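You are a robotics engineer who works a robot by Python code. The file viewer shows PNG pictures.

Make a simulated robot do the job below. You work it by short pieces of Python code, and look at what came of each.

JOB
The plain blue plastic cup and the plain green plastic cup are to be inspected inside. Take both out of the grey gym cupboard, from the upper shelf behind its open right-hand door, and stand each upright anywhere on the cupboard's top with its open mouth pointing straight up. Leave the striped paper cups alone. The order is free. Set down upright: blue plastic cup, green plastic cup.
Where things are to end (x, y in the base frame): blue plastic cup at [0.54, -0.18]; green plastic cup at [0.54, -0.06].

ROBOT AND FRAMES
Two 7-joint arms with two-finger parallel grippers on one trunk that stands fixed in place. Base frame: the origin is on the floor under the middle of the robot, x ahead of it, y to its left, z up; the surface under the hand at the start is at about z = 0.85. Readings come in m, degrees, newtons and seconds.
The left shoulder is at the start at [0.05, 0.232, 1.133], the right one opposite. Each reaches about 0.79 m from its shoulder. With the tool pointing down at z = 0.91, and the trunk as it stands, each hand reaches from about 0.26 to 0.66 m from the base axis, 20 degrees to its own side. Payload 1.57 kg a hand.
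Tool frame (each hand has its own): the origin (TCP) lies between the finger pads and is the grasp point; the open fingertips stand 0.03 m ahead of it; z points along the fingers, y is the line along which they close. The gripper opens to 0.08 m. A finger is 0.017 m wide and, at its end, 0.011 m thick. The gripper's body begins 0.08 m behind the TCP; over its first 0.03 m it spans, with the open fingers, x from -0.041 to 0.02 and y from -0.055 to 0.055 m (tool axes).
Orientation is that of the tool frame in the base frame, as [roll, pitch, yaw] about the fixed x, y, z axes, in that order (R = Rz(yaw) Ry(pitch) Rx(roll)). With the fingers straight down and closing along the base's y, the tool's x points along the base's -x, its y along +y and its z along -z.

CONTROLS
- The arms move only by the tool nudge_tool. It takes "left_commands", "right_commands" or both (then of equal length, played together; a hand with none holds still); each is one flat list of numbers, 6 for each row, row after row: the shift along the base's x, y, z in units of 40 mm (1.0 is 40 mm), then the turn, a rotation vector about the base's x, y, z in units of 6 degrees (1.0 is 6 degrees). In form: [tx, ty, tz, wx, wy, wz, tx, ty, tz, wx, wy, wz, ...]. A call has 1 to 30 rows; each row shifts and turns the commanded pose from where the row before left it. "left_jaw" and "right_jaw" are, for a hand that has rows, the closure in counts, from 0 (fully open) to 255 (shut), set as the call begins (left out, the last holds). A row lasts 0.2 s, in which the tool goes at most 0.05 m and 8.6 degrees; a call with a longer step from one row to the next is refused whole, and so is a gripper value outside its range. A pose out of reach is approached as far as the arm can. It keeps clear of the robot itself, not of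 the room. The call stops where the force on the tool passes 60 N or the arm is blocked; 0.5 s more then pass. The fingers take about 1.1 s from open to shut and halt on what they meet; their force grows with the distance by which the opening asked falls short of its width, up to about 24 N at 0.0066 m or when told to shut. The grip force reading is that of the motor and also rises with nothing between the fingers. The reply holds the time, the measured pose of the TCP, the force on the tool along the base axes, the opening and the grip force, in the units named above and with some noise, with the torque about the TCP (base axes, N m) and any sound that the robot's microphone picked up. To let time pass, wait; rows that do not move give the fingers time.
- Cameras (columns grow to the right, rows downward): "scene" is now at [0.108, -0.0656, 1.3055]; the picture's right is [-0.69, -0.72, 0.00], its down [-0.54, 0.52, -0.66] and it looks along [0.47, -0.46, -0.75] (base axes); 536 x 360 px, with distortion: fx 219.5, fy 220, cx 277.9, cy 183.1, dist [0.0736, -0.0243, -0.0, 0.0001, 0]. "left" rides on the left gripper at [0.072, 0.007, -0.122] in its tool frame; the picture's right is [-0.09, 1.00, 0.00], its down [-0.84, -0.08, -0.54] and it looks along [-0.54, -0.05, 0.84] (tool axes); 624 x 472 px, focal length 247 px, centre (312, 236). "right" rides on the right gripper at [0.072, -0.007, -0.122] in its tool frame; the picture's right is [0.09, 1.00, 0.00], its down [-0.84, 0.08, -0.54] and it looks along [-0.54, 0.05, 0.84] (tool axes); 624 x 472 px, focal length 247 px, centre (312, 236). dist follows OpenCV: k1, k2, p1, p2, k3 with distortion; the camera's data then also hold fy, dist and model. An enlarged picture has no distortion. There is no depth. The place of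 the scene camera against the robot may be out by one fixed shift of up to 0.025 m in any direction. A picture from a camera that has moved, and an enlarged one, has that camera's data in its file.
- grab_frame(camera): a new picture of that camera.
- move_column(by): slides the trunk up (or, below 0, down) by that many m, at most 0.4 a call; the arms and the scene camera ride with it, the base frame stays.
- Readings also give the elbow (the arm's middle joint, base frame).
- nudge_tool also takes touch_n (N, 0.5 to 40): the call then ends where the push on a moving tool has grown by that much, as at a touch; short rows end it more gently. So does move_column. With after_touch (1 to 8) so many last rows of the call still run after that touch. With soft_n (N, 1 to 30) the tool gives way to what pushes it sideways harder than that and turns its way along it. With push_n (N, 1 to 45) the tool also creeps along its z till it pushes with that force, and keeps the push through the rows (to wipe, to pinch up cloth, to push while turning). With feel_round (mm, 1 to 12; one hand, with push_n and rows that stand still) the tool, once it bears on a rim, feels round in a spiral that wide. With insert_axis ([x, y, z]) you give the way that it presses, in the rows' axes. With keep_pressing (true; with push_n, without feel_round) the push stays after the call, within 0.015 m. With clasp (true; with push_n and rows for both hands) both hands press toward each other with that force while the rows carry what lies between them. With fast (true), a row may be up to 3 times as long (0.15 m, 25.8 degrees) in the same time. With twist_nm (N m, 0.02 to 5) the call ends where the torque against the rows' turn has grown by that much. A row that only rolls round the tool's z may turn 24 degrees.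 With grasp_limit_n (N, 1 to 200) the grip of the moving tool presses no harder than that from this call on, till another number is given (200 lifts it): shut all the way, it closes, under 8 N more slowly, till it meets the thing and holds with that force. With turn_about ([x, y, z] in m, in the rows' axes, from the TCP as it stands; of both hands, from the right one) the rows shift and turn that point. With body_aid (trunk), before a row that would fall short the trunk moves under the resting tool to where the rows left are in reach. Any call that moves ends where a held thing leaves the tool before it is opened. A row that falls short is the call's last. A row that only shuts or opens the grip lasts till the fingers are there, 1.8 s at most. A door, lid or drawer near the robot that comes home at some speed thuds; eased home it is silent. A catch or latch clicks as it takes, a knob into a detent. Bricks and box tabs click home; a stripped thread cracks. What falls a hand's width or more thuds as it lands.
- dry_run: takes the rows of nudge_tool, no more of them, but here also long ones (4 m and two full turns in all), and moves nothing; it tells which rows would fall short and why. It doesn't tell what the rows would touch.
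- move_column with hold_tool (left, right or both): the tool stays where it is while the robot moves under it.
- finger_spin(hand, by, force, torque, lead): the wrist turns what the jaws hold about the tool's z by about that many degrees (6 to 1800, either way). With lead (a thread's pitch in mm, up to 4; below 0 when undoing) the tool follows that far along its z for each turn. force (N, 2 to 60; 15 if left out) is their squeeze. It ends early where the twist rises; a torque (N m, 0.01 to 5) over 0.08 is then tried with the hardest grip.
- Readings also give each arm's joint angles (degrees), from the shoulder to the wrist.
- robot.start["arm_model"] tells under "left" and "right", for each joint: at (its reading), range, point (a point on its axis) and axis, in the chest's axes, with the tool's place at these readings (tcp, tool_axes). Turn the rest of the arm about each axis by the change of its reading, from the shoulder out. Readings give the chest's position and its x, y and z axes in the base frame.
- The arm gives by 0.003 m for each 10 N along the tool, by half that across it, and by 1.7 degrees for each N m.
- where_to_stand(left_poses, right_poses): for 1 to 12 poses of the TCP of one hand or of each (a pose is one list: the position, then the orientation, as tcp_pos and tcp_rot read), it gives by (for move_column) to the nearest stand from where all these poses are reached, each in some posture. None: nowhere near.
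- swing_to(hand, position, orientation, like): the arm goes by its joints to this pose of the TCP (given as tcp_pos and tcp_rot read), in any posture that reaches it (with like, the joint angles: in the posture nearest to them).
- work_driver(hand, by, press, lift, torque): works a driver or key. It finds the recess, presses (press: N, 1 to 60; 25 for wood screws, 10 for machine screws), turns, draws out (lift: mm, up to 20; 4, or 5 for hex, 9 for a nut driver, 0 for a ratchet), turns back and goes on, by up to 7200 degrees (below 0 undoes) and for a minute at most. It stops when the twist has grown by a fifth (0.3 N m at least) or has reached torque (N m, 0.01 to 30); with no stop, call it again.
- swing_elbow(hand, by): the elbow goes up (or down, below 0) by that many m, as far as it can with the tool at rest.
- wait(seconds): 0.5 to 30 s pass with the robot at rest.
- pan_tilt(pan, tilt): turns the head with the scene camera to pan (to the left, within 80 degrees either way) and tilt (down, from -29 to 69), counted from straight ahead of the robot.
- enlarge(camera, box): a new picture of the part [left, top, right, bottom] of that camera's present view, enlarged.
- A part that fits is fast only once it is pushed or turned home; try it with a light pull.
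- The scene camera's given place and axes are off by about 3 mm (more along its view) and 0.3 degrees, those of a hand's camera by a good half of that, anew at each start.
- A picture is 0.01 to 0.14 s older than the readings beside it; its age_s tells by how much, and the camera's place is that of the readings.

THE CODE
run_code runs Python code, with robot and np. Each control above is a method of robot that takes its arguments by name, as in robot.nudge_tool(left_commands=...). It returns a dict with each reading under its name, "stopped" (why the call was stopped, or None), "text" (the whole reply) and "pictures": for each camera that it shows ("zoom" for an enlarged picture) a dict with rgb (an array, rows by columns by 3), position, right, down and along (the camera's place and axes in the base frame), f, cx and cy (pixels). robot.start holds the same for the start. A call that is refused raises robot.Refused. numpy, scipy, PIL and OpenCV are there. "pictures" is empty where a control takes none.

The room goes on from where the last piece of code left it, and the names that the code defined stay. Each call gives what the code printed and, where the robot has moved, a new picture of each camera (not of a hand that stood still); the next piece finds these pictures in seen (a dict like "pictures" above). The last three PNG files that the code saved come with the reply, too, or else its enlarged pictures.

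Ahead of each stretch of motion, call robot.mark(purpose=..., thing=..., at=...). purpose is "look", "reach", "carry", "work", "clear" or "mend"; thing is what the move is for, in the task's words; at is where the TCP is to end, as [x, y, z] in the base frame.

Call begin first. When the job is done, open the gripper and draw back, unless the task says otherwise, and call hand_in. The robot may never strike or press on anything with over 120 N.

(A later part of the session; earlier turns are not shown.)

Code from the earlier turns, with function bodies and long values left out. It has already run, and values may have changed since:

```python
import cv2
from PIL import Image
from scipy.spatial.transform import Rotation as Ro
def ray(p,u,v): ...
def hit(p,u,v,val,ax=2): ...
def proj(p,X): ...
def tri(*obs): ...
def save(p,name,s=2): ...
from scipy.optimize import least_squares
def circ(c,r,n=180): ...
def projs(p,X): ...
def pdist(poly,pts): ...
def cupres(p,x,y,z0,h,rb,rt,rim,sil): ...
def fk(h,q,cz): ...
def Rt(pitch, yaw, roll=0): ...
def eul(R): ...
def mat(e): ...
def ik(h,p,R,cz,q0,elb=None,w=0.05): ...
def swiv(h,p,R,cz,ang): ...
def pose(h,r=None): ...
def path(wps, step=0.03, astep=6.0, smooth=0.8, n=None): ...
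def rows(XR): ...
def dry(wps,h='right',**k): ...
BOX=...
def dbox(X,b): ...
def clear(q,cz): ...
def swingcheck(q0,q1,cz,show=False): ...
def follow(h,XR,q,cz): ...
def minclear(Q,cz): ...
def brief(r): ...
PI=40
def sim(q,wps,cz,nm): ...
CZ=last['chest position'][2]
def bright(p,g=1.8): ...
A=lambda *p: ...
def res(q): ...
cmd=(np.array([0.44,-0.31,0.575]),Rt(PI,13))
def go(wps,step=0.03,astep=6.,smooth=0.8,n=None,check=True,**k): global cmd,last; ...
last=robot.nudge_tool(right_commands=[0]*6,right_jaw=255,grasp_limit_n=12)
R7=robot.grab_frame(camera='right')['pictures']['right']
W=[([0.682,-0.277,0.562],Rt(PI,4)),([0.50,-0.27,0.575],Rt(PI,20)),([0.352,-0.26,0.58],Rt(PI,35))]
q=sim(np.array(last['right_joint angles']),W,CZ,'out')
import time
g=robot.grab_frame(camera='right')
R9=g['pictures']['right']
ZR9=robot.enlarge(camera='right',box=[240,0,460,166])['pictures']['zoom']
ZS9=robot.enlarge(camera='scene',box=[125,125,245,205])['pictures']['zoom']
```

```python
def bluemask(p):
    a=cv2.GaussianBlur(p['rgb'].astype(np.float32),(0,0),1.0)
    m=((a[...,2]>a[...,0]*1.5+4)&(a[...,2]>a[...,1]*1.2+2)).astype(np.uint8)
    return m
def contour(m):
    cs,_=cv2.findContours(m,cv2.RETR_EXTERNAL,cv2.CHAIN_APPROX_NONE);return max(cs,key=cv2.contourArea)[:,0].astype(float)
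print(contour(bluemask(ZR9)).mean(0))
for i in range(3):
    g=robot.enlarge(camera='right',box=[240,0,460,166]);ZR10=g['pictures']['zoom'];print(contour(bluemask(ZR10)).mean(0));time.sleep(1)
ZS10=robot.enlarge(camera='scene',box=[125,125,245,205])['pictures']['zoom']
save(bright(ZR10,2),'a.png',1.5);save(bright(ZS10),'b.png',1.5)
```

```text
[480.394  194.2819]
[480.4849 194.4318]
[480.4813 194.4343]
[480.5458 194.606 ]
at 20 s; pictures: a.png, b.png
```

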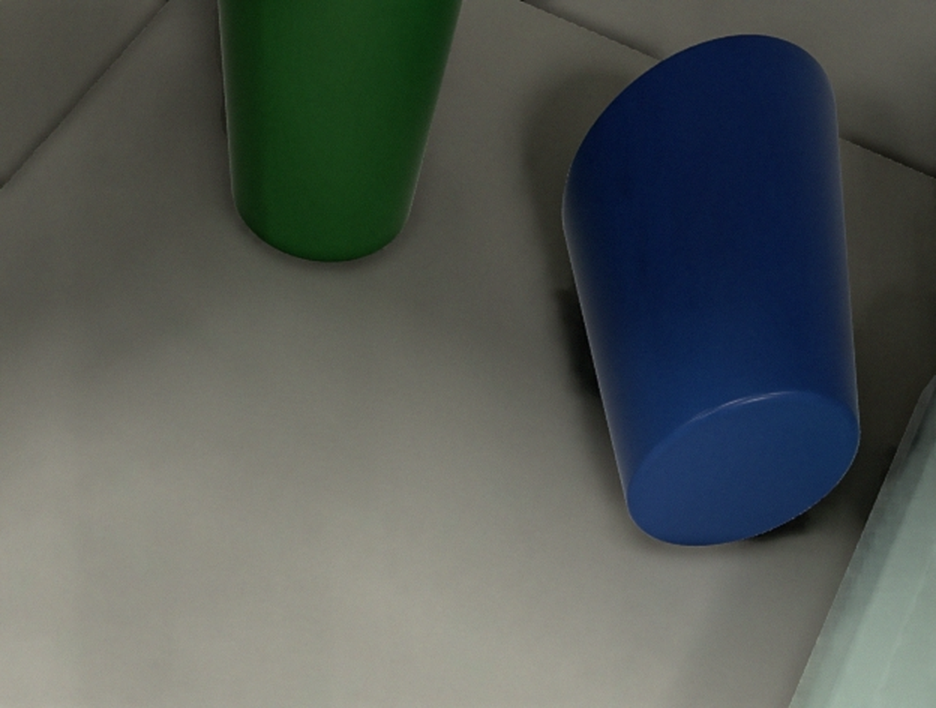

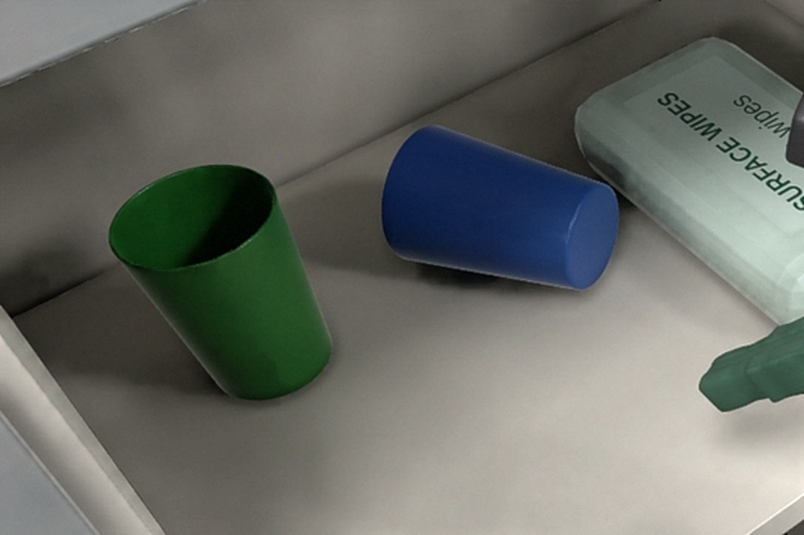

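```python
H,RB,RT=0.099,0.0289,0.0366;TAP=np.arctan((RT-RB)/H)
def cone(b,ax,n=120):
    ax=ax/np.linalg.norm(ax);u=np.cross(ax,[0.3,0.5,0.81]);u/=np.linalg.norm(u);v=np.cross(ax,u);t=np.linspace(0,2*np.pi,n,endpoint=False)[:,None]
    c=np.cos(t)*u+np.sin(t)*v;return b+RB*c,b+H*ax+RT*c
def hull(p,b,ax):
    B,T=cone(b,ax);return cv2.convexHull(projs(p,np.vstack([B,T])).astype(np.float32))[:,0]
def lying(x,y,yaw,z0=0.4655):
    a=np.radians(yaw);return np.array([x,y,z0+RB*np.cos(TAP)]),np.array([np.cos(a)*np.cos(TAP),np.sin(a)*np.cos(TAP),np.sin(TAP)])
def shift(p,d): p=dict(p);p['position']=p['position']+np.array(d);return p
SO=np.array([-0.0044,0.0107,0.025])
cR=contour(bluemask(ZR10))[::10];cS=contour(bluemask(ZS10))[::6]
for use in ([(ZR10,cR)],[(shift(ZS10,SO),cS)],[(ZR10,cR),(shift(ZS10,SO),cS)]):
    s=least_squares(lambda q:np.concatenate([pdist(hull(p,*lying(*q)),c) for p,c in use]),[0.68,-0.28,30],diff_step=1e-3,x_scale=[.01,.01,5]);b,ax=lying(*s.x)
    print(s.x,s.fun.std(),s.fun.mean(),'mid',b+0.055*ax,'mouth',b+H*ax)
print('back wall',hit(R9,1185/2,195/2,0.4655),hit(ZR10,880/2,80/2,0.4655))
print('wipes side',[hit(R9,u/2,v/2,0.49) for u,v in((816,425),(870,290),(920,180))])
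print('green',hit(ZR10,440/2,349/2,0.4655))
t,R=pose('right');print(proj(R9,t+R@np.array([.0085,0,.03]))*2,proj(R9,t+R@np.array([.0085,0,-.06]))*2)
```

```text
[ 0.6684 -0.2928 29.6136] 2.7687477635700866 4.998087624561121 mid [ 0.7161 -0.2657  0.4986] mouth [ 0.7542 -0.244   0.502 ]
[ 0.6713 -0.2943 29.9385] 1.166554814852799 2.242726034840794 mid [ 0.7188 -0.2669  0.4986] mouth [ 0.7568 -0.245   0.502 ]
[ 0.6689 -0.2929 29.6459] 2.791280819148121 3.806071022931489 mid [ 0.7165 -0.2658  0.4986] mouth [ 0.7547 -0.2441  0.502 ]
back wall [ 0.8623 -0.5097  0.4655] [ 0.86   -0.2075  0.4655]
wipes side [array([ 0.5525, -0.3318,  0.49  ]), array([ 0.643 , -0.3302,  0.49  ]), array([ 0.7351, -0.3319,  0.49  ])]
green [ 0.7121 -0.1527  0.4655]
[633.8337 390.2988] [641.5497 596.4676]
at 20 s; pictures: none, as the robot has not moved
```

```python
BOX['wipes']=([.54,-.45,.464],[.75,-.342,.517]);BOX['shelf']=([.475,-.517,.445],[.86,-.06,.464]);BOX['left']=([.44,-.064,0],[.9,.9,.82]);BOX['green']=([.70,-.178,.46],[.77,-.106,.563])
q=np.array(last['right_joint angles'])
q=sim(q,[([0.645,-0.303,0.565],Rt(46,25))],CZ,'pre')
q=sim(q,[([0.694,-0.283,0.504],Rt(46,25))],CZ,'grasp')
q=sim(q,[([0.675,-0.275,0.516],Rt(46,23)),([0.55,-0.245,0.516],Rt(46,10)),([0.535,-0.245,0.504],Rt(46,10))],CZ,'fwd')
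q=sim(q,[([0.565,-0.24,0.502],Rt(100,10))],CZ,'re')
q=sim(q,[([0.555,-0.24,0.535],Rt(88,10)),([0.48,-0.245,0.58],Rt(48,28)),([0.352,-0.25,0.60],Rt(14.5,40))],CZ,'out')
for d in (0.30,0.35):
    q2=sim(q,[([0.54,-0.18,0.95],Rt(14.5,40)),([0.54,-0.18,0.91],Rt(14.5,40))],CZ+d,'put')
```

```text
pre [  42.   33.  -21.   71. -126.   63.  -20.] min q5,q7 -133.0 -20.0 max q4 123.0 dq 10.0 [ 0.2334 -0.385   0.6599] {'slab': 0.039, 'left': 0.142, 'rwall': 0.091, 'shelf': 0.074, 'wipes': 0.021, 'rack': 0.166, 'fan': 0.084, 'green': 0.084, 'door': 0.096}
grasp [  51.   21.  -24.   43. -126.   51.  -34.] min q5,q7 -127.0 -34.0 max q4 71.0 dq 11.0 [ 0.2769 -0.3322  0.6734] {'slab': 0.039, 'left': 0.16, 'rwall': 0.091, 'shelf': 0.013, 'wipes': 0.003, 'rack': 0.167, 'fan': 0.084, 'green': 0.046, 'door': 0.096}
fwd [  14.   30.  -18.  104. -157.   64.   15.] min q5,q7 -157.0 -34.0 max q4 104.0 dq 16.0 [ 0.1332 -0.3725  0.5875] {'slab': 0.088, 'left': 0.124, 'rwall': 0.113, 'shelf': 0.013, 'wipes': 0.003, 'rack': 0.193, 'fan': 0.124, 'green': 0.046, 'door': 0.128}
re [  63.    9.  -32.   35. -148.  102.   -1.] min q5,q7 -157.0 -1.0 max q4 104.0 dq 16.0 [ 0.3176 -0.27    0.7146] {'slab': 0.048, 'left': 0.11, 'rwall': 0.182, 'shelf': 0.007, 'wipes': 0.043, 'rack': 0.239, 'fan': 0.08, 'green': 0.034, 'door': 0.161}
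out [-32.  19.  28. 131. -90.  55. -58.] min q5,q7 -148.0 -58.0 max q4 132.0 dq 18.0 [-0.0792 -0.3378  0.5899] {'slab': 0.007, 'left': 0.11, 'rwall': 0.172, 'shelf': 0.007, 'wipes': 0.047, 'rack': 0.223, 'fan': 0.053, 'green': 0.034, 'door': 0.132}
put [  10.   18.    1.  105. -115.   52.  -42.] min q5,q7 -117.0 -58.0 max q4 131.0 dq 6.0 [ 0.1175 -0.3234  0.8609] {'slab': 0.038, 'left': 0.094, 'rwall': 0.203, 'shelf': 0.424, 'wipes': 0.377, 'rack': 0.211, 'fan': 0.028, 'green': 0.349, 'door': 0.176}
put [   7.   15.    1.   99. -111.   49.  -53.] min q5,q7 -113.0 -58.0 max q4 131.0 dq 6.0 [ 0.1046 -0.3103  0.9041] {'slab': 0.038, 'left': 0.094, 'rwall': 0.203, 'shelf': 0.424, 'wipes': 0.377, 'rack': 0.211, 'fan': 0.028, 'green': 0.349, 'door': 0.199}
at 20 s; pictures: none, as the robot has not moved
```

```python
robot.mark(purpose='mend',thing='blue plastic cup',at=[0.694,-0.283,0.508])
go([([0.635,-0.305,0.57],Rt(46,23))],step=0.026,right_jaw=0,grasp_limit_n=200)
R11=robot.grab_frame(camera='right')['pictures']['right']
def cor(p): 
    t,R=pose('right');return shift(p,R@np.array([-0.002,0.0046,0.001]))
def overlay(p,b,ax,name,g=2.0):
    im=cv2.resize(bright(p,g).astype(np.uint8),None,fx=2,fy=2,interpolation=cv2.INTER_CUBIC)
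    for C in cone(b,ax): cv2.polylines(im,[(projs(p,C)*2).round().astype(np.int32)],True,(255,255,0),1)
    Image.fromarray(im).save(name)
c=contour(bluemask(R11))[::4];p=cor(R11)
s=least_squares(lambda q:pdist(hull(p,*lying(*q,z0=0.464)),c),[0.67,-0.29,30],diff_step=1e-3,x_scale=[.01,.01,5],loss='soft_l1');b,ax=lying(*s.x,z0=0.464)
print(s.x,s.fun.std(),s.fun.mean(),b+0.04*ax);overlay(p,b,ax,'a.png')
```

```text
{'stopped': None, 'clock': 22.2, 'left_tcp_pos': [0.3348, 0.1106, 0.816], 'left_force': [-0.1, -0.3, 0.0], 'right_tcp_pos': [0.6344, -0.3039, 0.5698], 'right_tcp_rot': [179.9, -43.9, 23.2], 'right_force': [0.1, -0.4, 0.0], 'right_ft_torque': [-0.01, -0.01, 0.0], 'right_width': 0.0801, 'right_grip_force': 0.0, 'right_joint angles': [40.7, 35.2, -22.5, 75.8, -126.8, 62.9, -14.6], 'right_elbow': [0.2253, -0.3955, 0.661], "right joints allow a turn about the tool's z of": [210.0, -170.0], 'chest position': [-0.0005, 0.0007, 0.8335]}
["right joints allow a turn about the tool's z of: [210.0, -170.0]"]
[ 0.6753 -0.2988 30.0698] 2.2060585488064643 3.970774934120794 [ 0.7098 -0.2789  0.4959]
at 22 s; pictures: scene, right, a.png
```

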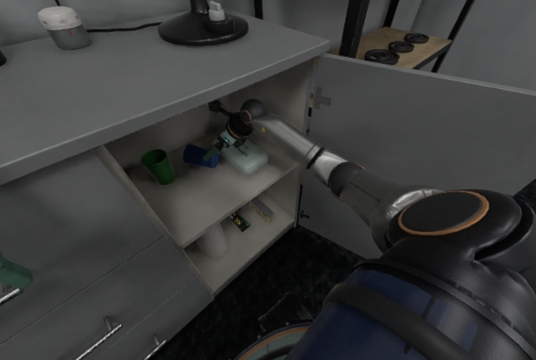

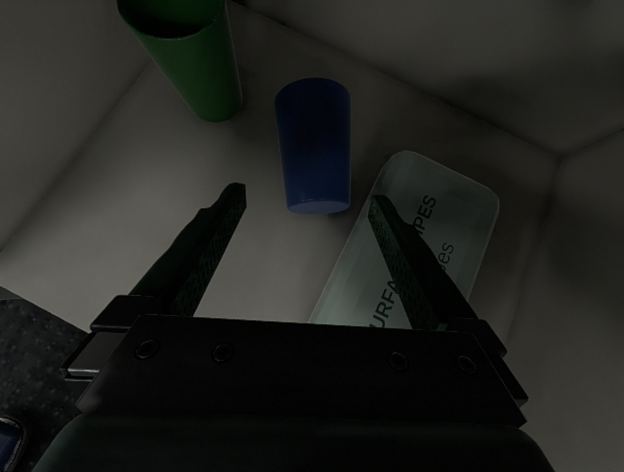

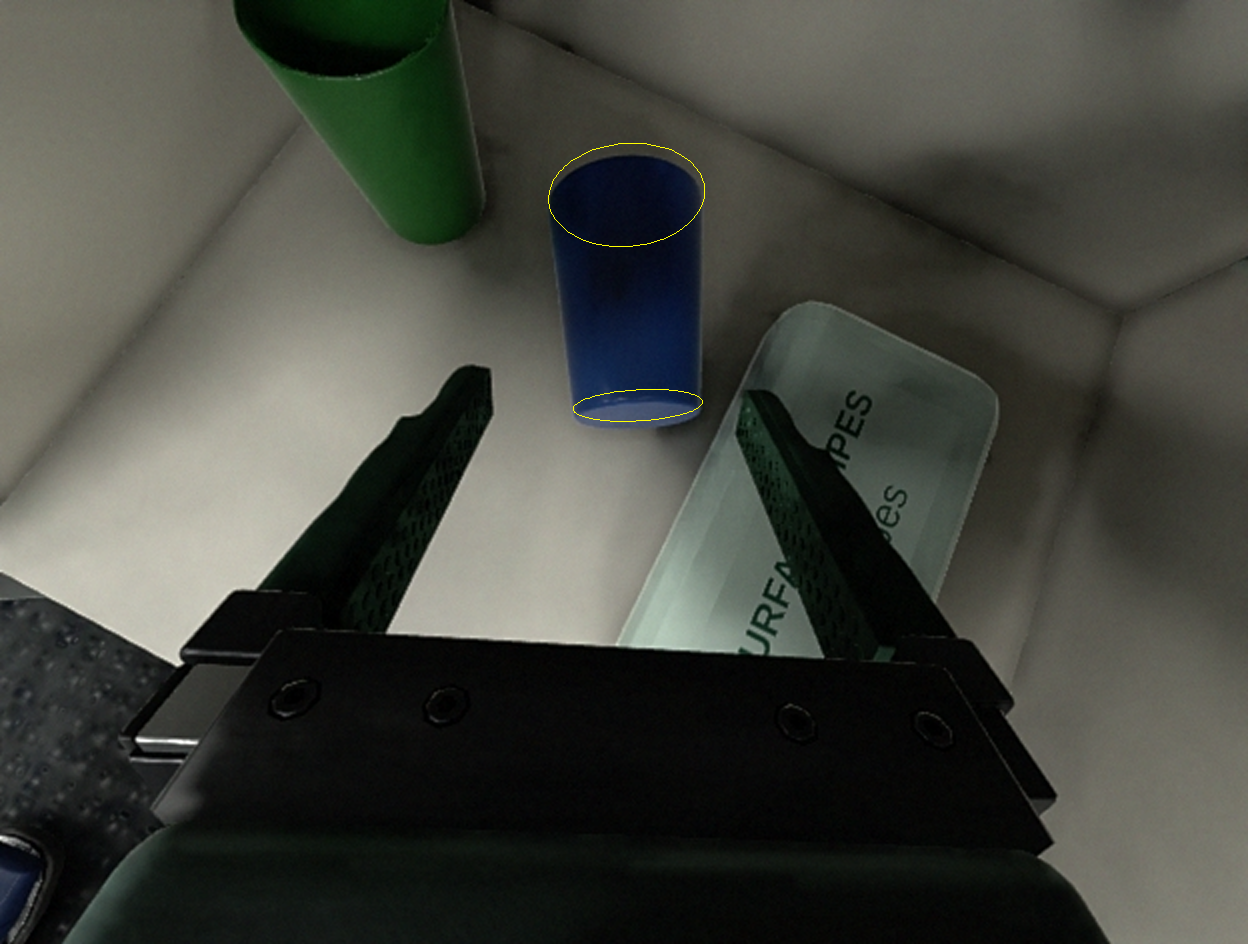

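```python
go([([0.697,-0.284,0.507],Rt(46,24))],step=0.015,touch_n=4)
R12=robot.grab_frame(camera='right')['pictures']['right']
overlay(cor(R12),*lying(0.672,-0.3005,30,0.464),'a.png',2.5)
```

```text
{'stopped': None, 'clock': 26.3, 'left_tcp_pos': [0.3348, 0.1106, 0.816], 'left_force': [-1.0, -0.7, -0.1], 'right_tcp_pos': [0.699, -0.2827, 0.5077], 'right_tcp_rot': [180.0, -43.9, 24.3], 'right_force': [-0.1, -0.6, -0.1], 'right_ft_torque': [-0.05, -0.01, 0.0], 'right_width': 0.0801, 'right_grip_force': 0.0, 'right_joint angles': [52.6, 21.8, -26.7, 42.0, -124.5, 50.0, -32.0], 'right_elbow': [0.2807, -0.3306, 0.681], "right joints allow a turn about the tool's z of": [220.0, -140.0], 'chest position': [-0.0005, 0.0007, 0.8335]}
["right joints allow a turn about the tool's z of: [220.0, -140.0]"]
at 26 s; pictures: scene, right, a.png
```

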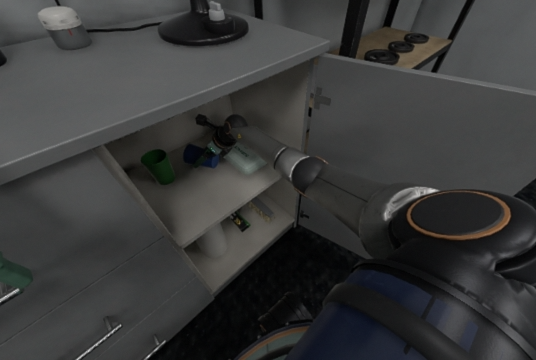

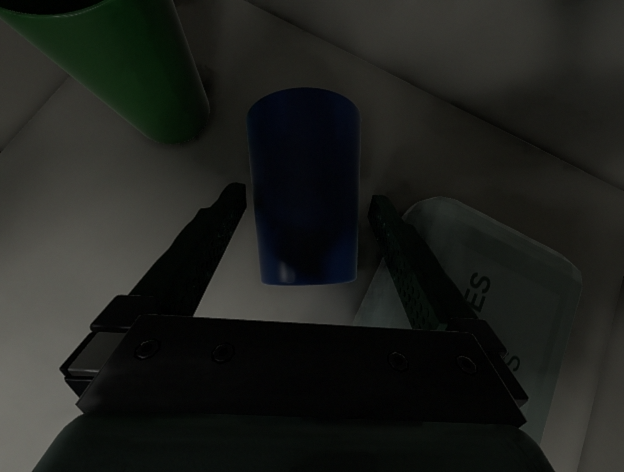

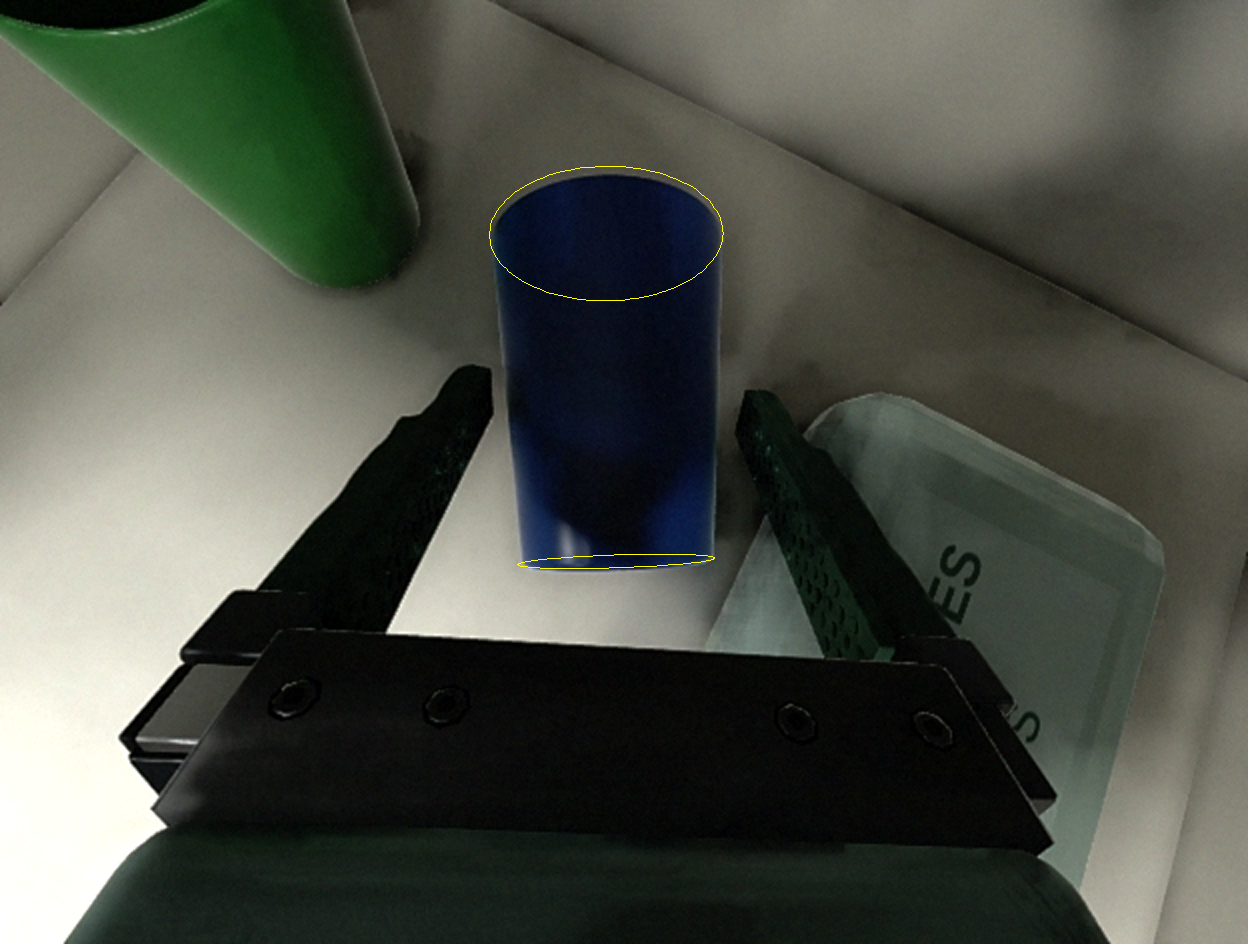

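```python
last=robot.nudge_tool(right_commands=[0]*6,right_jaw=66);brief(last)
R13=robot.grab_frame(camera='right')['pictures']['right']
save(bright(R13,2.5),'a.png',1.5)
```

```text
{'stopped': None, 'clock': 26.9, 'left_tcp_pos': [0.3348, 0.1106, 0.816], 'left_force': [0.0, 0.2, 0.2], 'right_tcp_pos': [0.6978, -0.2822, 0.5086], 'right_tcp_rot': [180.0, -43.9, 24.3], 'right_force': [0.5, 0.1, 0.3], 'right_mean force': [0.05, 0.29, 0.03], 'right_ft_torque': [0.01, 0.0, 0.02], 'right_width': 0.0647, 'right_grip_force': 14.6, 'right_joint angles': [52.3, 22.0, -26.7, 42.7, -124.7, 50.2, -31.6], 'right_elbow': [0.2815, -0.3325, 0.6776], "right joints allow a turn about the tool's z of": [220.0, -140.0], 'chest position': [-0.0005, 0.0007, 0.8335]}
["right joints allow a turn about the tool's z of: [220.0, -140.0]"]
at 27 s; pictures: scene, right, a.png
```

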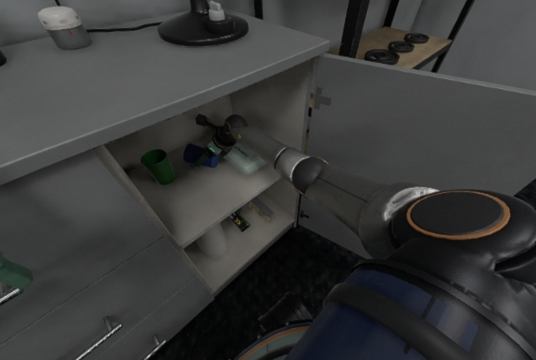

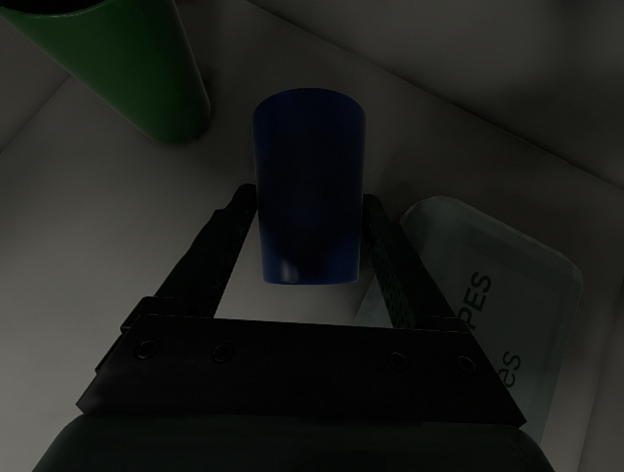

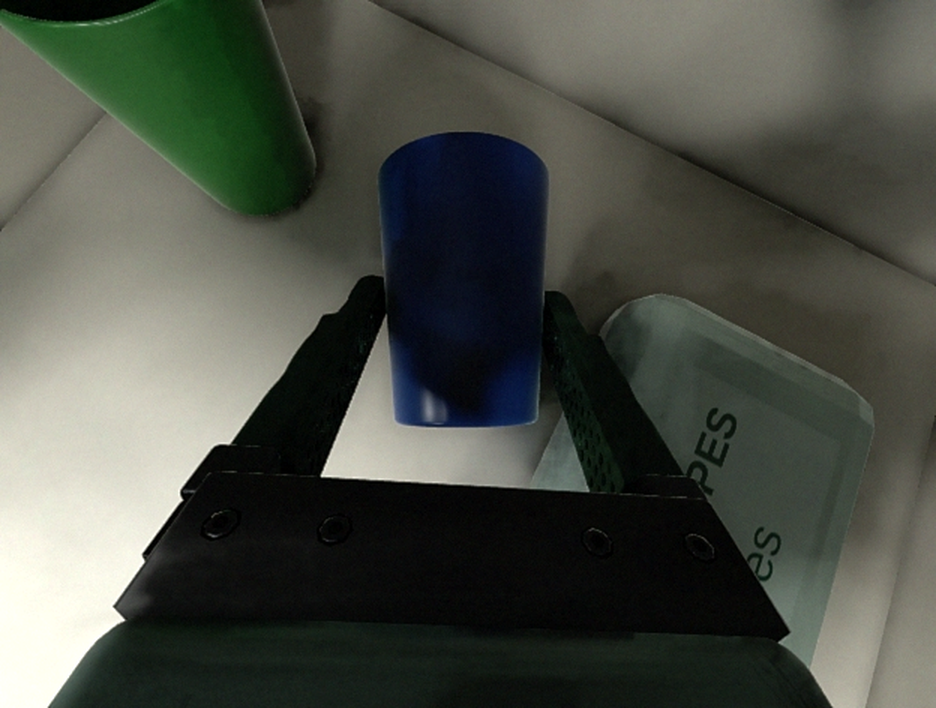

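```python
robot.mark(purpose='mend',thing='blue plastic cup',at=[0.537,-0.25,0.508])
go([([0.68,-0.277,0.519],Rt(46,22)),([0.56,-0.251,0.518],Rt(46,7)),([0.537,-0.25,0.5085],Rt(46,6))],step=0.018,smooth=0.5)
R14=robot.grab_frame(camera='right')['pictures']['right']
ZS14=robot.enlarge(camera='scene',box=[160,140,280,220])['pictures']['zoom']
save(bright(R14,1.8),'a.png',2);save(bright(ZS14),'b.png',2)
```

```text
{'stopped': None, 'clock': 29.3, 'left_tcp_pos': [0.3348, 0.1106, 0.816], 'left_force': [0.3, 0.1, 0.1], 'right_tcp_pos': [0.5392, -0.2486, 0.509], 'right_tcp_rot': [179.8, -44.1, 6.0], 'right_force': [-0.2, 0.2, -0.6], 'right_ft_torque': [-0.02, -0.03, -0.02], 'right_width': 0.0646, 'right_grip_force': 18.9, 'right_joint angles': [16.9, 32.5, -22.3, 104.7, -159.0, 64.9, 23.0], 'right_elbow': [0.1404, -0.3852, 0.5977], "right joints allow a turn about the tool's z of": [160.0, -280.0], 'chest position': [-0.0005, 0.0007, 0.8338]}
["right joints allow a turn about the tool's z of: [160.0, -280.0]"]
at 29 s; pictures: scene, right, a.png, b.png
```

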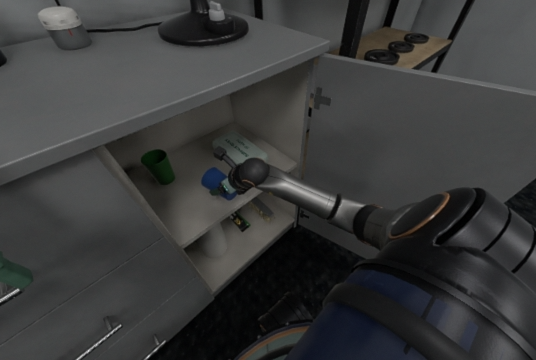

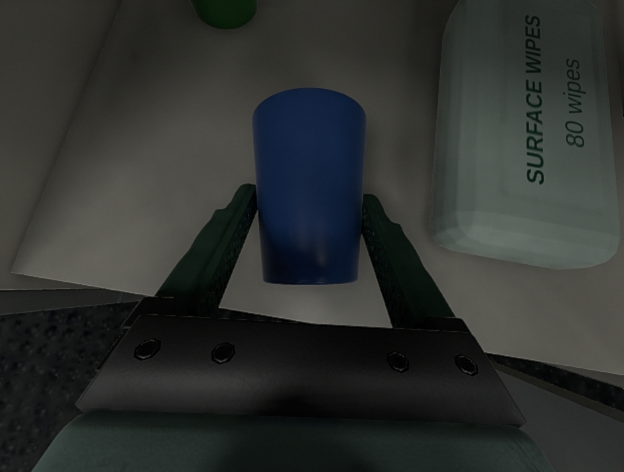

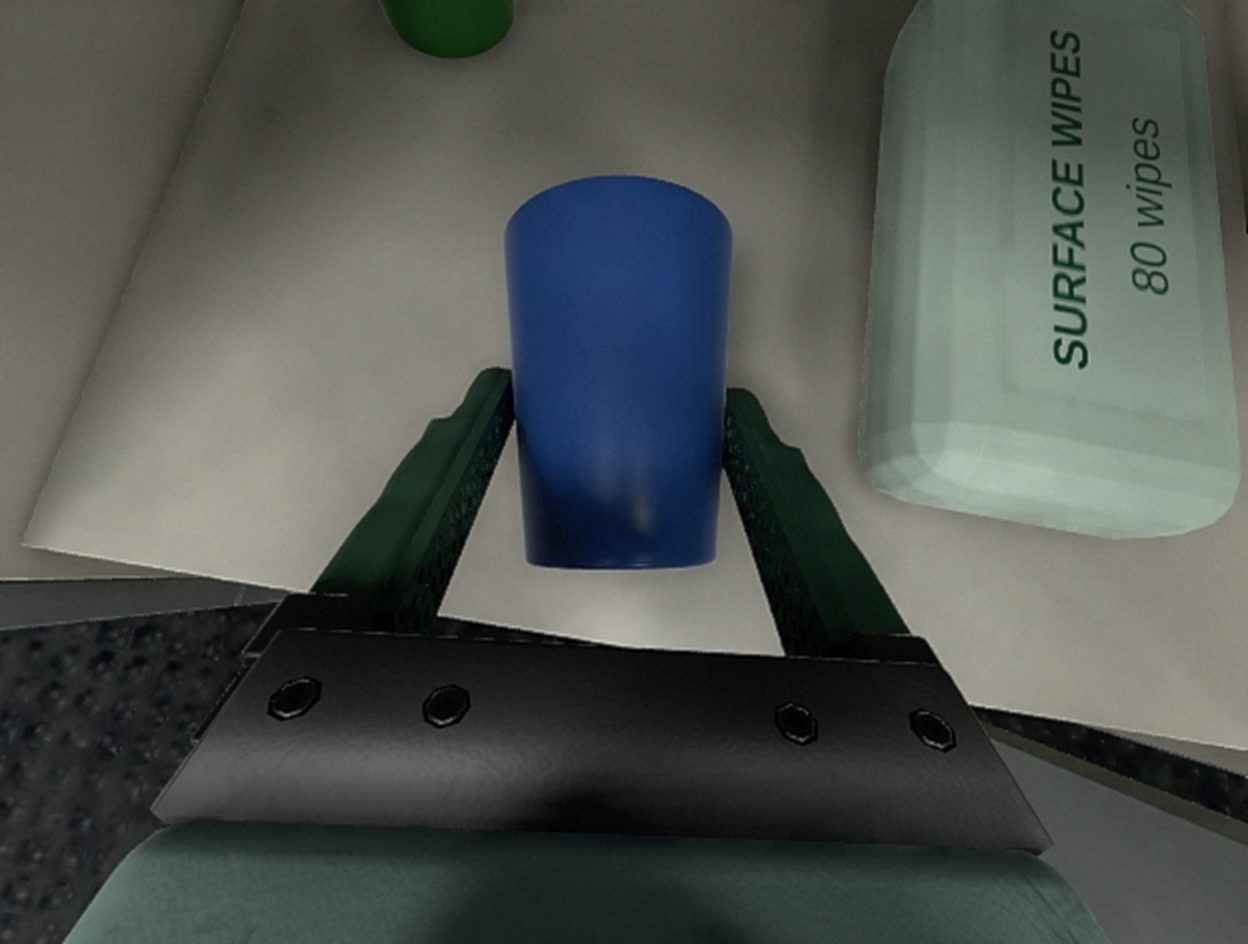

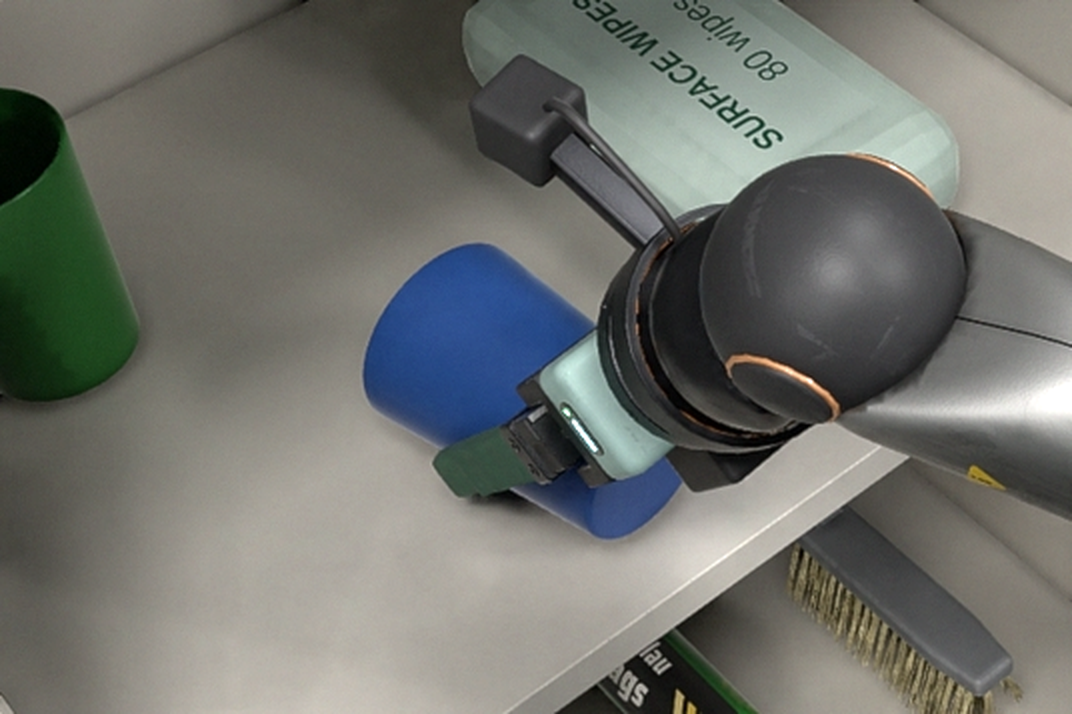

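```python
W=[([0.564,-0.2445,0.503],Rt(100,9))]
q=sim(np.array(last['right_joint angles']),W,CZ,'re')
d=robot.dry_run(right_commands=rows(path([cmd]+W,astep=4.5)))['text'];print(d);assert d.startswith('every')
robot.mark(purpose='mend',thing='blue plastic cup',at=W[0][0])
last=robot.nudge_tool(right_commands=[0]*6,right_jaw=0);brief(last)
go(W,astep=4.5)
R15=robot.grab_frame(camera='right')['pictures']['right']
ZS15=robot.enlarge(camera='scene',box=[160,140,280,220])['pictures']['zoom']
overlay(cor(R15),*lying(0.508,-0.2535,9.5,0.464),'a.png',2);save(bright(ZS15),'b.png',2)
```

```text
re [  63.   11.  -35.   36. -144.  102.    1.] min q5,q7 -159.0 1.0 max q4 105.0 dq 14.0 [ 0.3169 -0.2769  0.7156] {'slab': 0.046, 'left': 0.115, 'rwall': 0.177, 'shelf': 0.008, 'wipes': 0.039, 'rack': 0.232, 'fan': 0.077, 'green': 0.037, 'door': 0.149}
every row is in reach
{'stopped': None, 'clock': 29.8, 'left_tcp_pos': [0.3348, 0.1106, 0.816], 'left_force': [0.2, 0.8, -0.9], 'right_tcp_pos': [0.5383, -0.2499, 0.5098], 'right_tcp_rot': [179.8, -44.1, 6.1], 'right_force': [0.3, 0.5, -0.1], 'right_mean force': [-0.07, 0.25, -0.39], 'right_ft_torque': [0.0, -0.03, 0.01], 'right_width': 0.0798, 'right_grip_force': 0.1, 'right_joint angles': [16.8, 32.5, -22.3, 104.9, -159.1, 65.0, 23.1], 'right_elbow': [0.1446, -0.3851, 0.5944], "right joints allow a turn about the tool's z of": [160.0, -280.0], 'chest position': [-0.0005, 0.0007, 0.8338]}
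["right joints allow a turn about the tool's z of: [160.0, -280.0]"]
{'stopped': None, 'clock': 33.2, 'left_tcp_pos': [0.3348, 0.1106, 0.8161], 'left_force': [0.4, 0.8, -0.2], 'right_tcp_pos': [0.565, -0.2446, 0.504], 'right_tcp_rot': [-179.7, 10.0, 8.8], 'right_force': [0.0, 0.2, 0.3], 'right_ft_torque': [-0.03, 0.0, -0.02], 'right_width': 0.0798, 'right_grip_force': 0.1, 'right_joint angles': [65.5, 13.3, -45.3, 35.3, -133.7, 99.9, 3.5], 'right_elbow': [0.3205, -0.286, 0.7238], "right joints allow a turn about the tool's z of": [170.0, -180.0], 'chest position': [-0.0005, 0.0007, 0.833]}
["right joints allow a turn about the tool's z of: [170.0, -180.0]"]
at 33 s; pictures: scene, right, a.png, b.png
```

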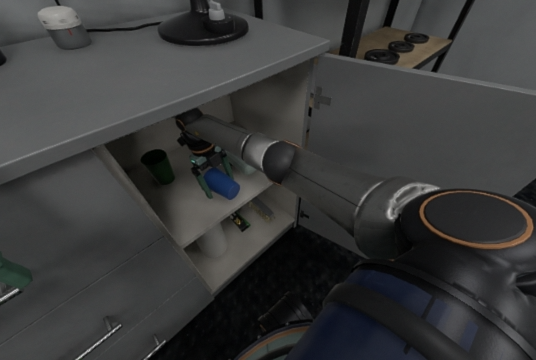

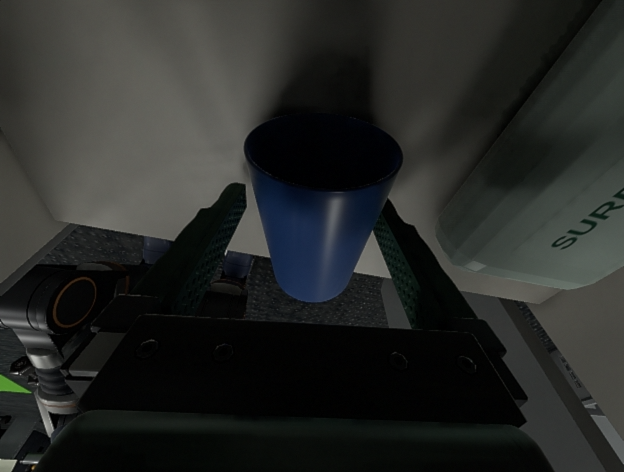

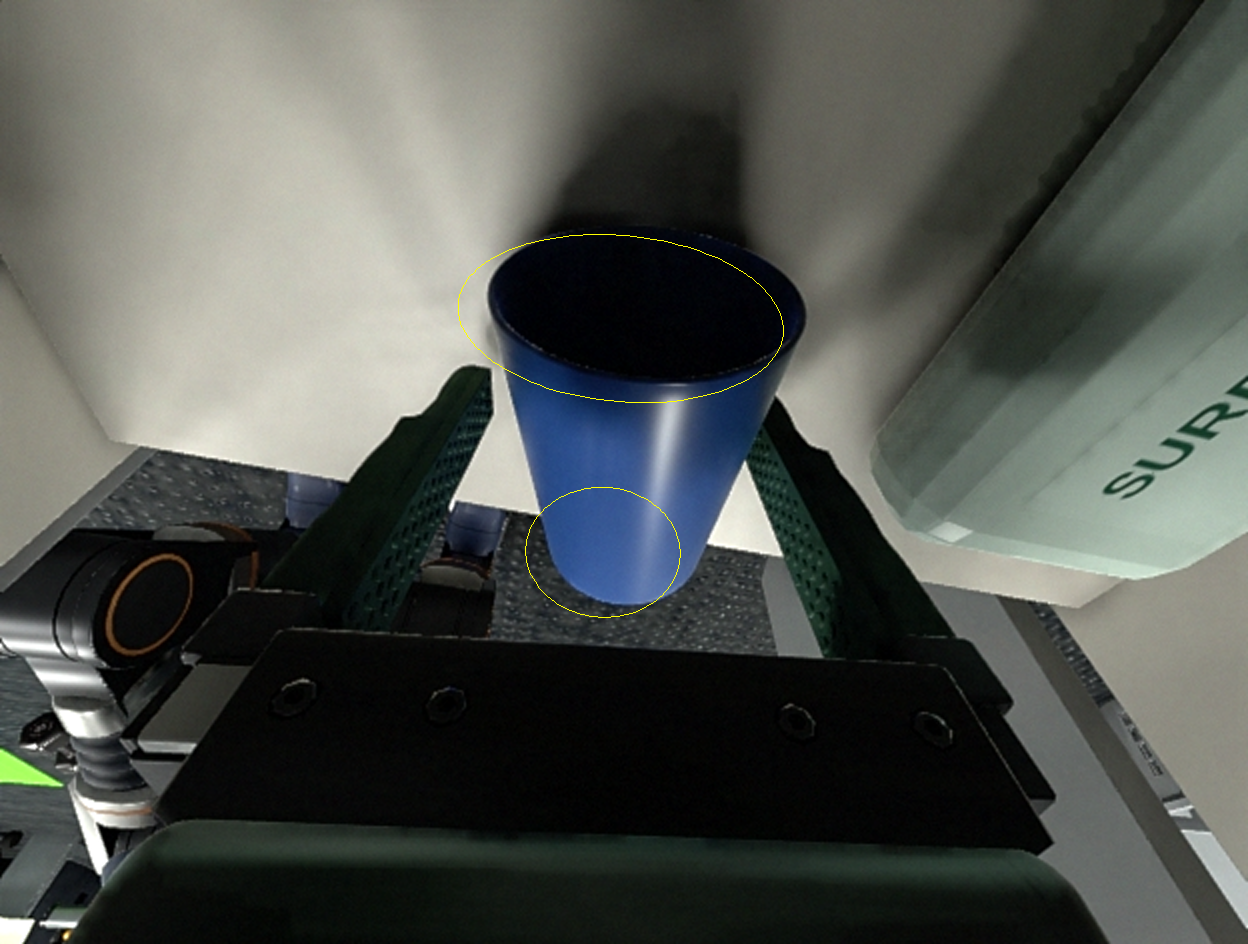

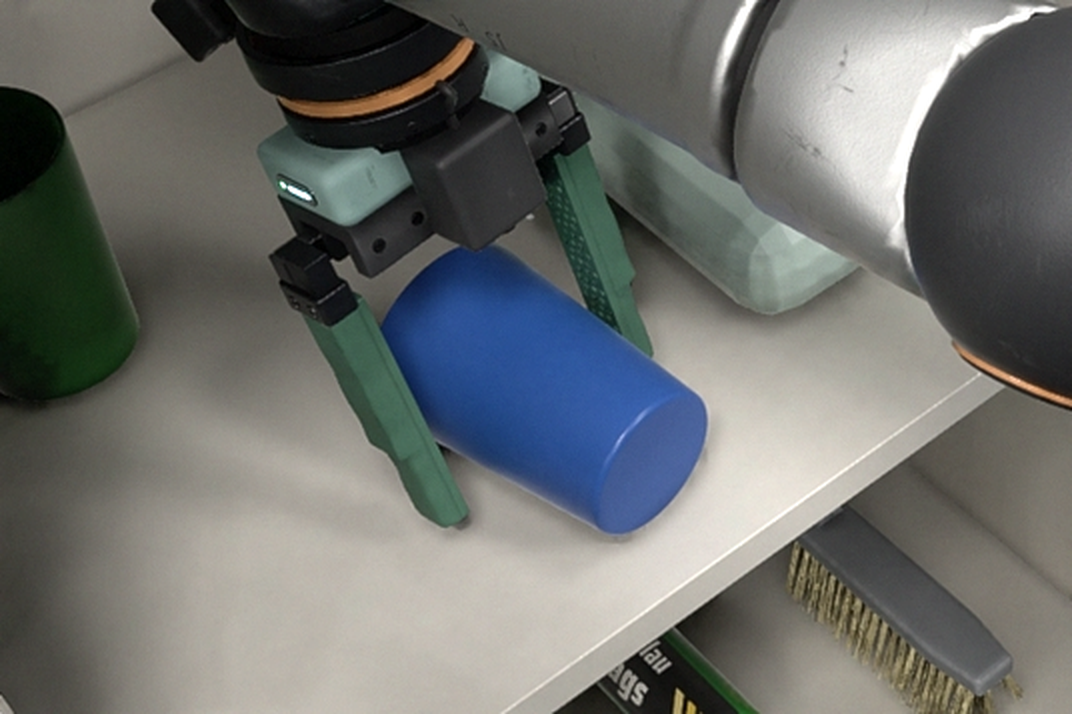

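```python
last=robot.nudge_tool(right_commands=[0]*6,right_jaw=66);brief(last)
ZR16=robot.enlarge(camera='right',box=[160,90,460,317])['pictures']['zoom']
ZS16=robot.enlarge(camera='scene',box=[160,140,280,220])['pictures']['zoom']
save(bright(ZR16,2.5),'a.png',2);save(bright(ZS16),'b.png',2)
```

```text
{'stopped': None, 'clock': 33.7, 'left_tcp_pos': [0.3348, 0.1106, 0.816], 'left_force': [-0.5, 0.4, 0.9], 'right_tcp_pos': [0.5649, -0.2447, 0.5039], 'right_tcp_rot': [-179.7, 10.0, 8.8], 'right_force': [0.7, 0.8, -0.4], 'right_mean force': [0.06, -0.13, 0.05], 'right_ft_torque': [0.01, 0.01, -0.03], 'right_width': 0.0675, 'right_grip_force': 18.9, 'right_joint angles': [65.5, 13.3, -45.3, 35.2, -133.7, 99.9, 3.4], 'right_elbow': [0.3209, -0.2863, 0.7229], "right joints allow a turn about the tool's z of": [170.0, -180.0], 'chest position': [-0.0005, 0.0007, 0.833]}
["right joints allow a turn about the tool's z of: [170.0, -180.0]"]
at 34 s; pictures: scene, right, a.png, b.png
```

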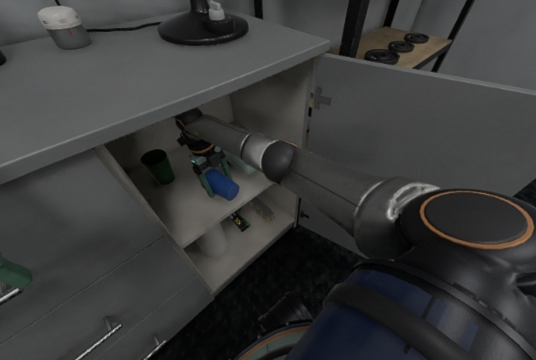

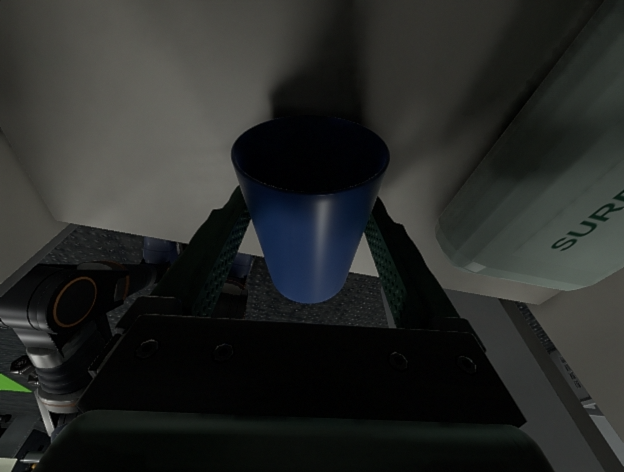

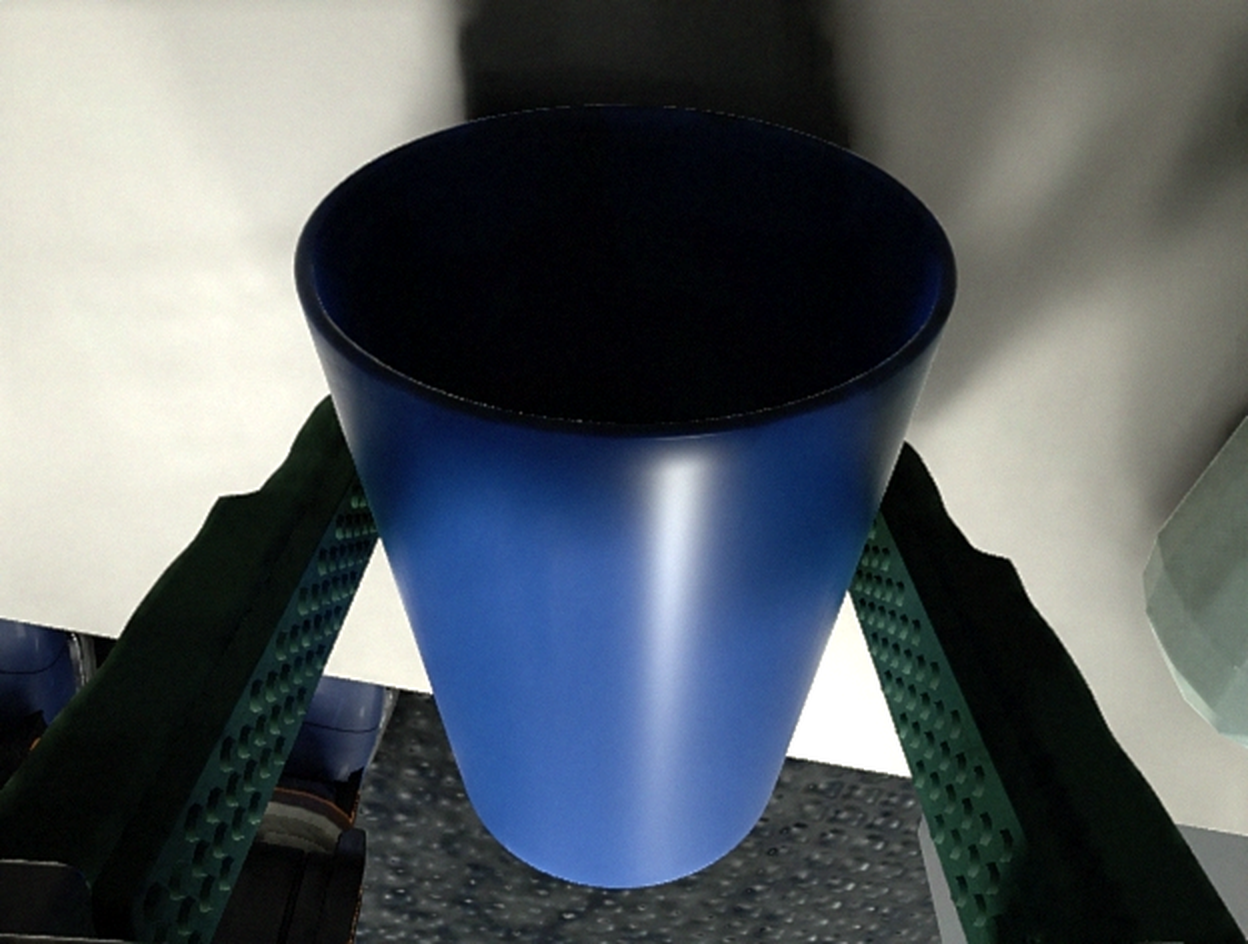

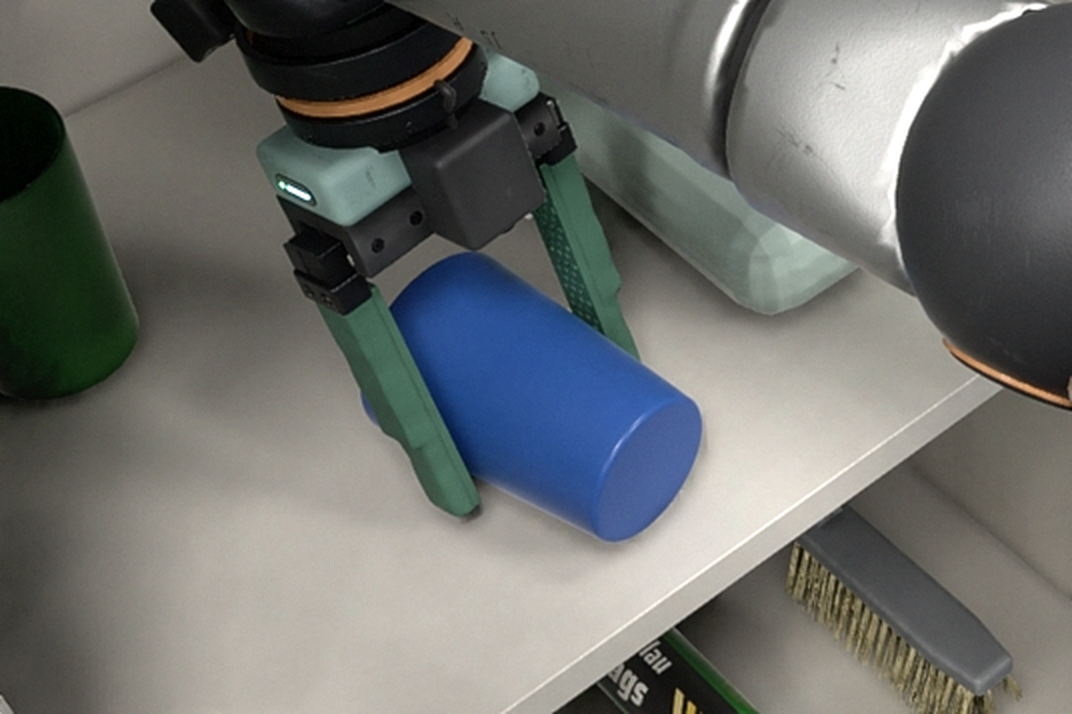

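```python
rim16=A((295,268),(310,215),(370,160),(470,120),(600,104),(720,112),(830,140),(915,195),(956,275),(935,335),(860,392),(750,425),(640,436),(520,427),(410,395),(325,335))/2
sil16=A((335,405),(382,540),(432,692),(472,805),(520,858),(620,888),(700,872),(760,818),(790,752),(848,590),(903,445))/2
p=cor(ZR16)
def r2(q):
    global H
    H=q[4];b,ax=lying(*q[:4]);B,T=cone(b,ax)
    return pdist(projs(p,T),rim16)+pdist(hull(p,b,ax),sil16)
s=least_squares(r2,[0.51,-0.253,9,0.464,0.099],diff_step=1e-3,x_scale=[.01,.01,5,.01,.01]);print(s.x,s.fun.std())
H=0.098
b,ax=lying(*s.x[:4]);t,R=pose('right');bT=R.T@(b-t);aT=R.T@ax;print('in tool',bT,aT)
def upright(aT,yaw,pitch):
    R=Rt(pitch,yaw);a=R@aT;v=np.cross(a,[0,0,1]);return Ro.from_rotvec(v/np.linalg.norm(v)*np.arcsin(np.linalg.norm(v))).as_matrix()@R
RU=upright(aT,40,14.5);print(eul(RU),RU@bT)
W=[([0.556,-0.245,0.525],Rt(90,10)),([0.52,-0.245,0.562],Rt(55,20)),([0.44,-0.245,0.585],Rt(28,34)),([0.345,-0.25,0.60],RU)]
q=sim(np.array(last['right_joint angles']),W,CZ,'out')
XR=path([cmd]+W,step=0.02,astep=4.5)
print(len(XR[0]),[round(np.vstack(cone(x+r.as_matrix()@bT,r.as_matrix()@aT))[:,2].min(),3) for x,r in zip(*XR)])
print([round(clear(qq,CZ)['slab'],3) for qq in follow('right',XR,last['right_joint angles'],CZ)])
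print(min(clear(q,CZ+d)['slab'] for d in np.linspace(0,.37,38)))
print(robot.dry_run(right_commands=rows(XR))['text'])
```

```text
[ 0.51   -0.2587 12.9909  0.4607  0.0984] 0.5645353260586969
in tool [-0.0531  0.0056  0.0239] [ 0.9658 -0.0742 -0.2486]
[-163.39160245033688, -74.96151311723443, 23.932879370463652] [ 0.0085  0.0054 -0.0576]
out [-45.  41.  23. 131. -74.  32. -61.] min q5,q7 -134.0 -61.0 max q4 131.0 dq 39.0 [-0.0897 -0.4309  0.6658] {'slab': 0.016, 'left': 0.116, 'rwall': 0.158, 'shelf': 0.01, 'wipes': 0.043, 'rack': 0.201, 'fan': 0.057, 'green': 0.038, 'door': 0.058}
23 [np.float64(0.46), np.float64(0.465), np.float64(0.47), np.float64(0.474), np.float64(0.475), np.float64(0.477), np.float64(0.479), np.float64(0.482), np.float64(0.485), np.float64(0.488), np.float64(0.491), np.float64(0.495), np.float64(0.498), np.float64(0.502), np.float64(0.506), np.float64(0.51), np.float64(0.514), np.float64(0.519), np.float64(0.523), np.float64(0.528), np.float64(0.533), np.float64(0.537), np.float64(0.542)]
[np.float64(0.04), np.float64(0.038), np.float64(0.029), np.float64(0.022), np.float64(0.019), np.float64(0.017), np.float64(0.016), np.float64(0.017), np.float64(0.018), np.float64(0.021), np.float64(0.023), np.float64(0.035), np.float64(0.052), np.float64(0.068), np.float64(0.073), np.float64(0.073), np.float64(0.078), np.float64(0.089), np.float64(0.103), np.float64(0.112), np.float64(0.124), np.float64(0.139), np.float64(0.155)]
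0.03010960005660912
every row is in reach
at 34 s; pictures: scene
```

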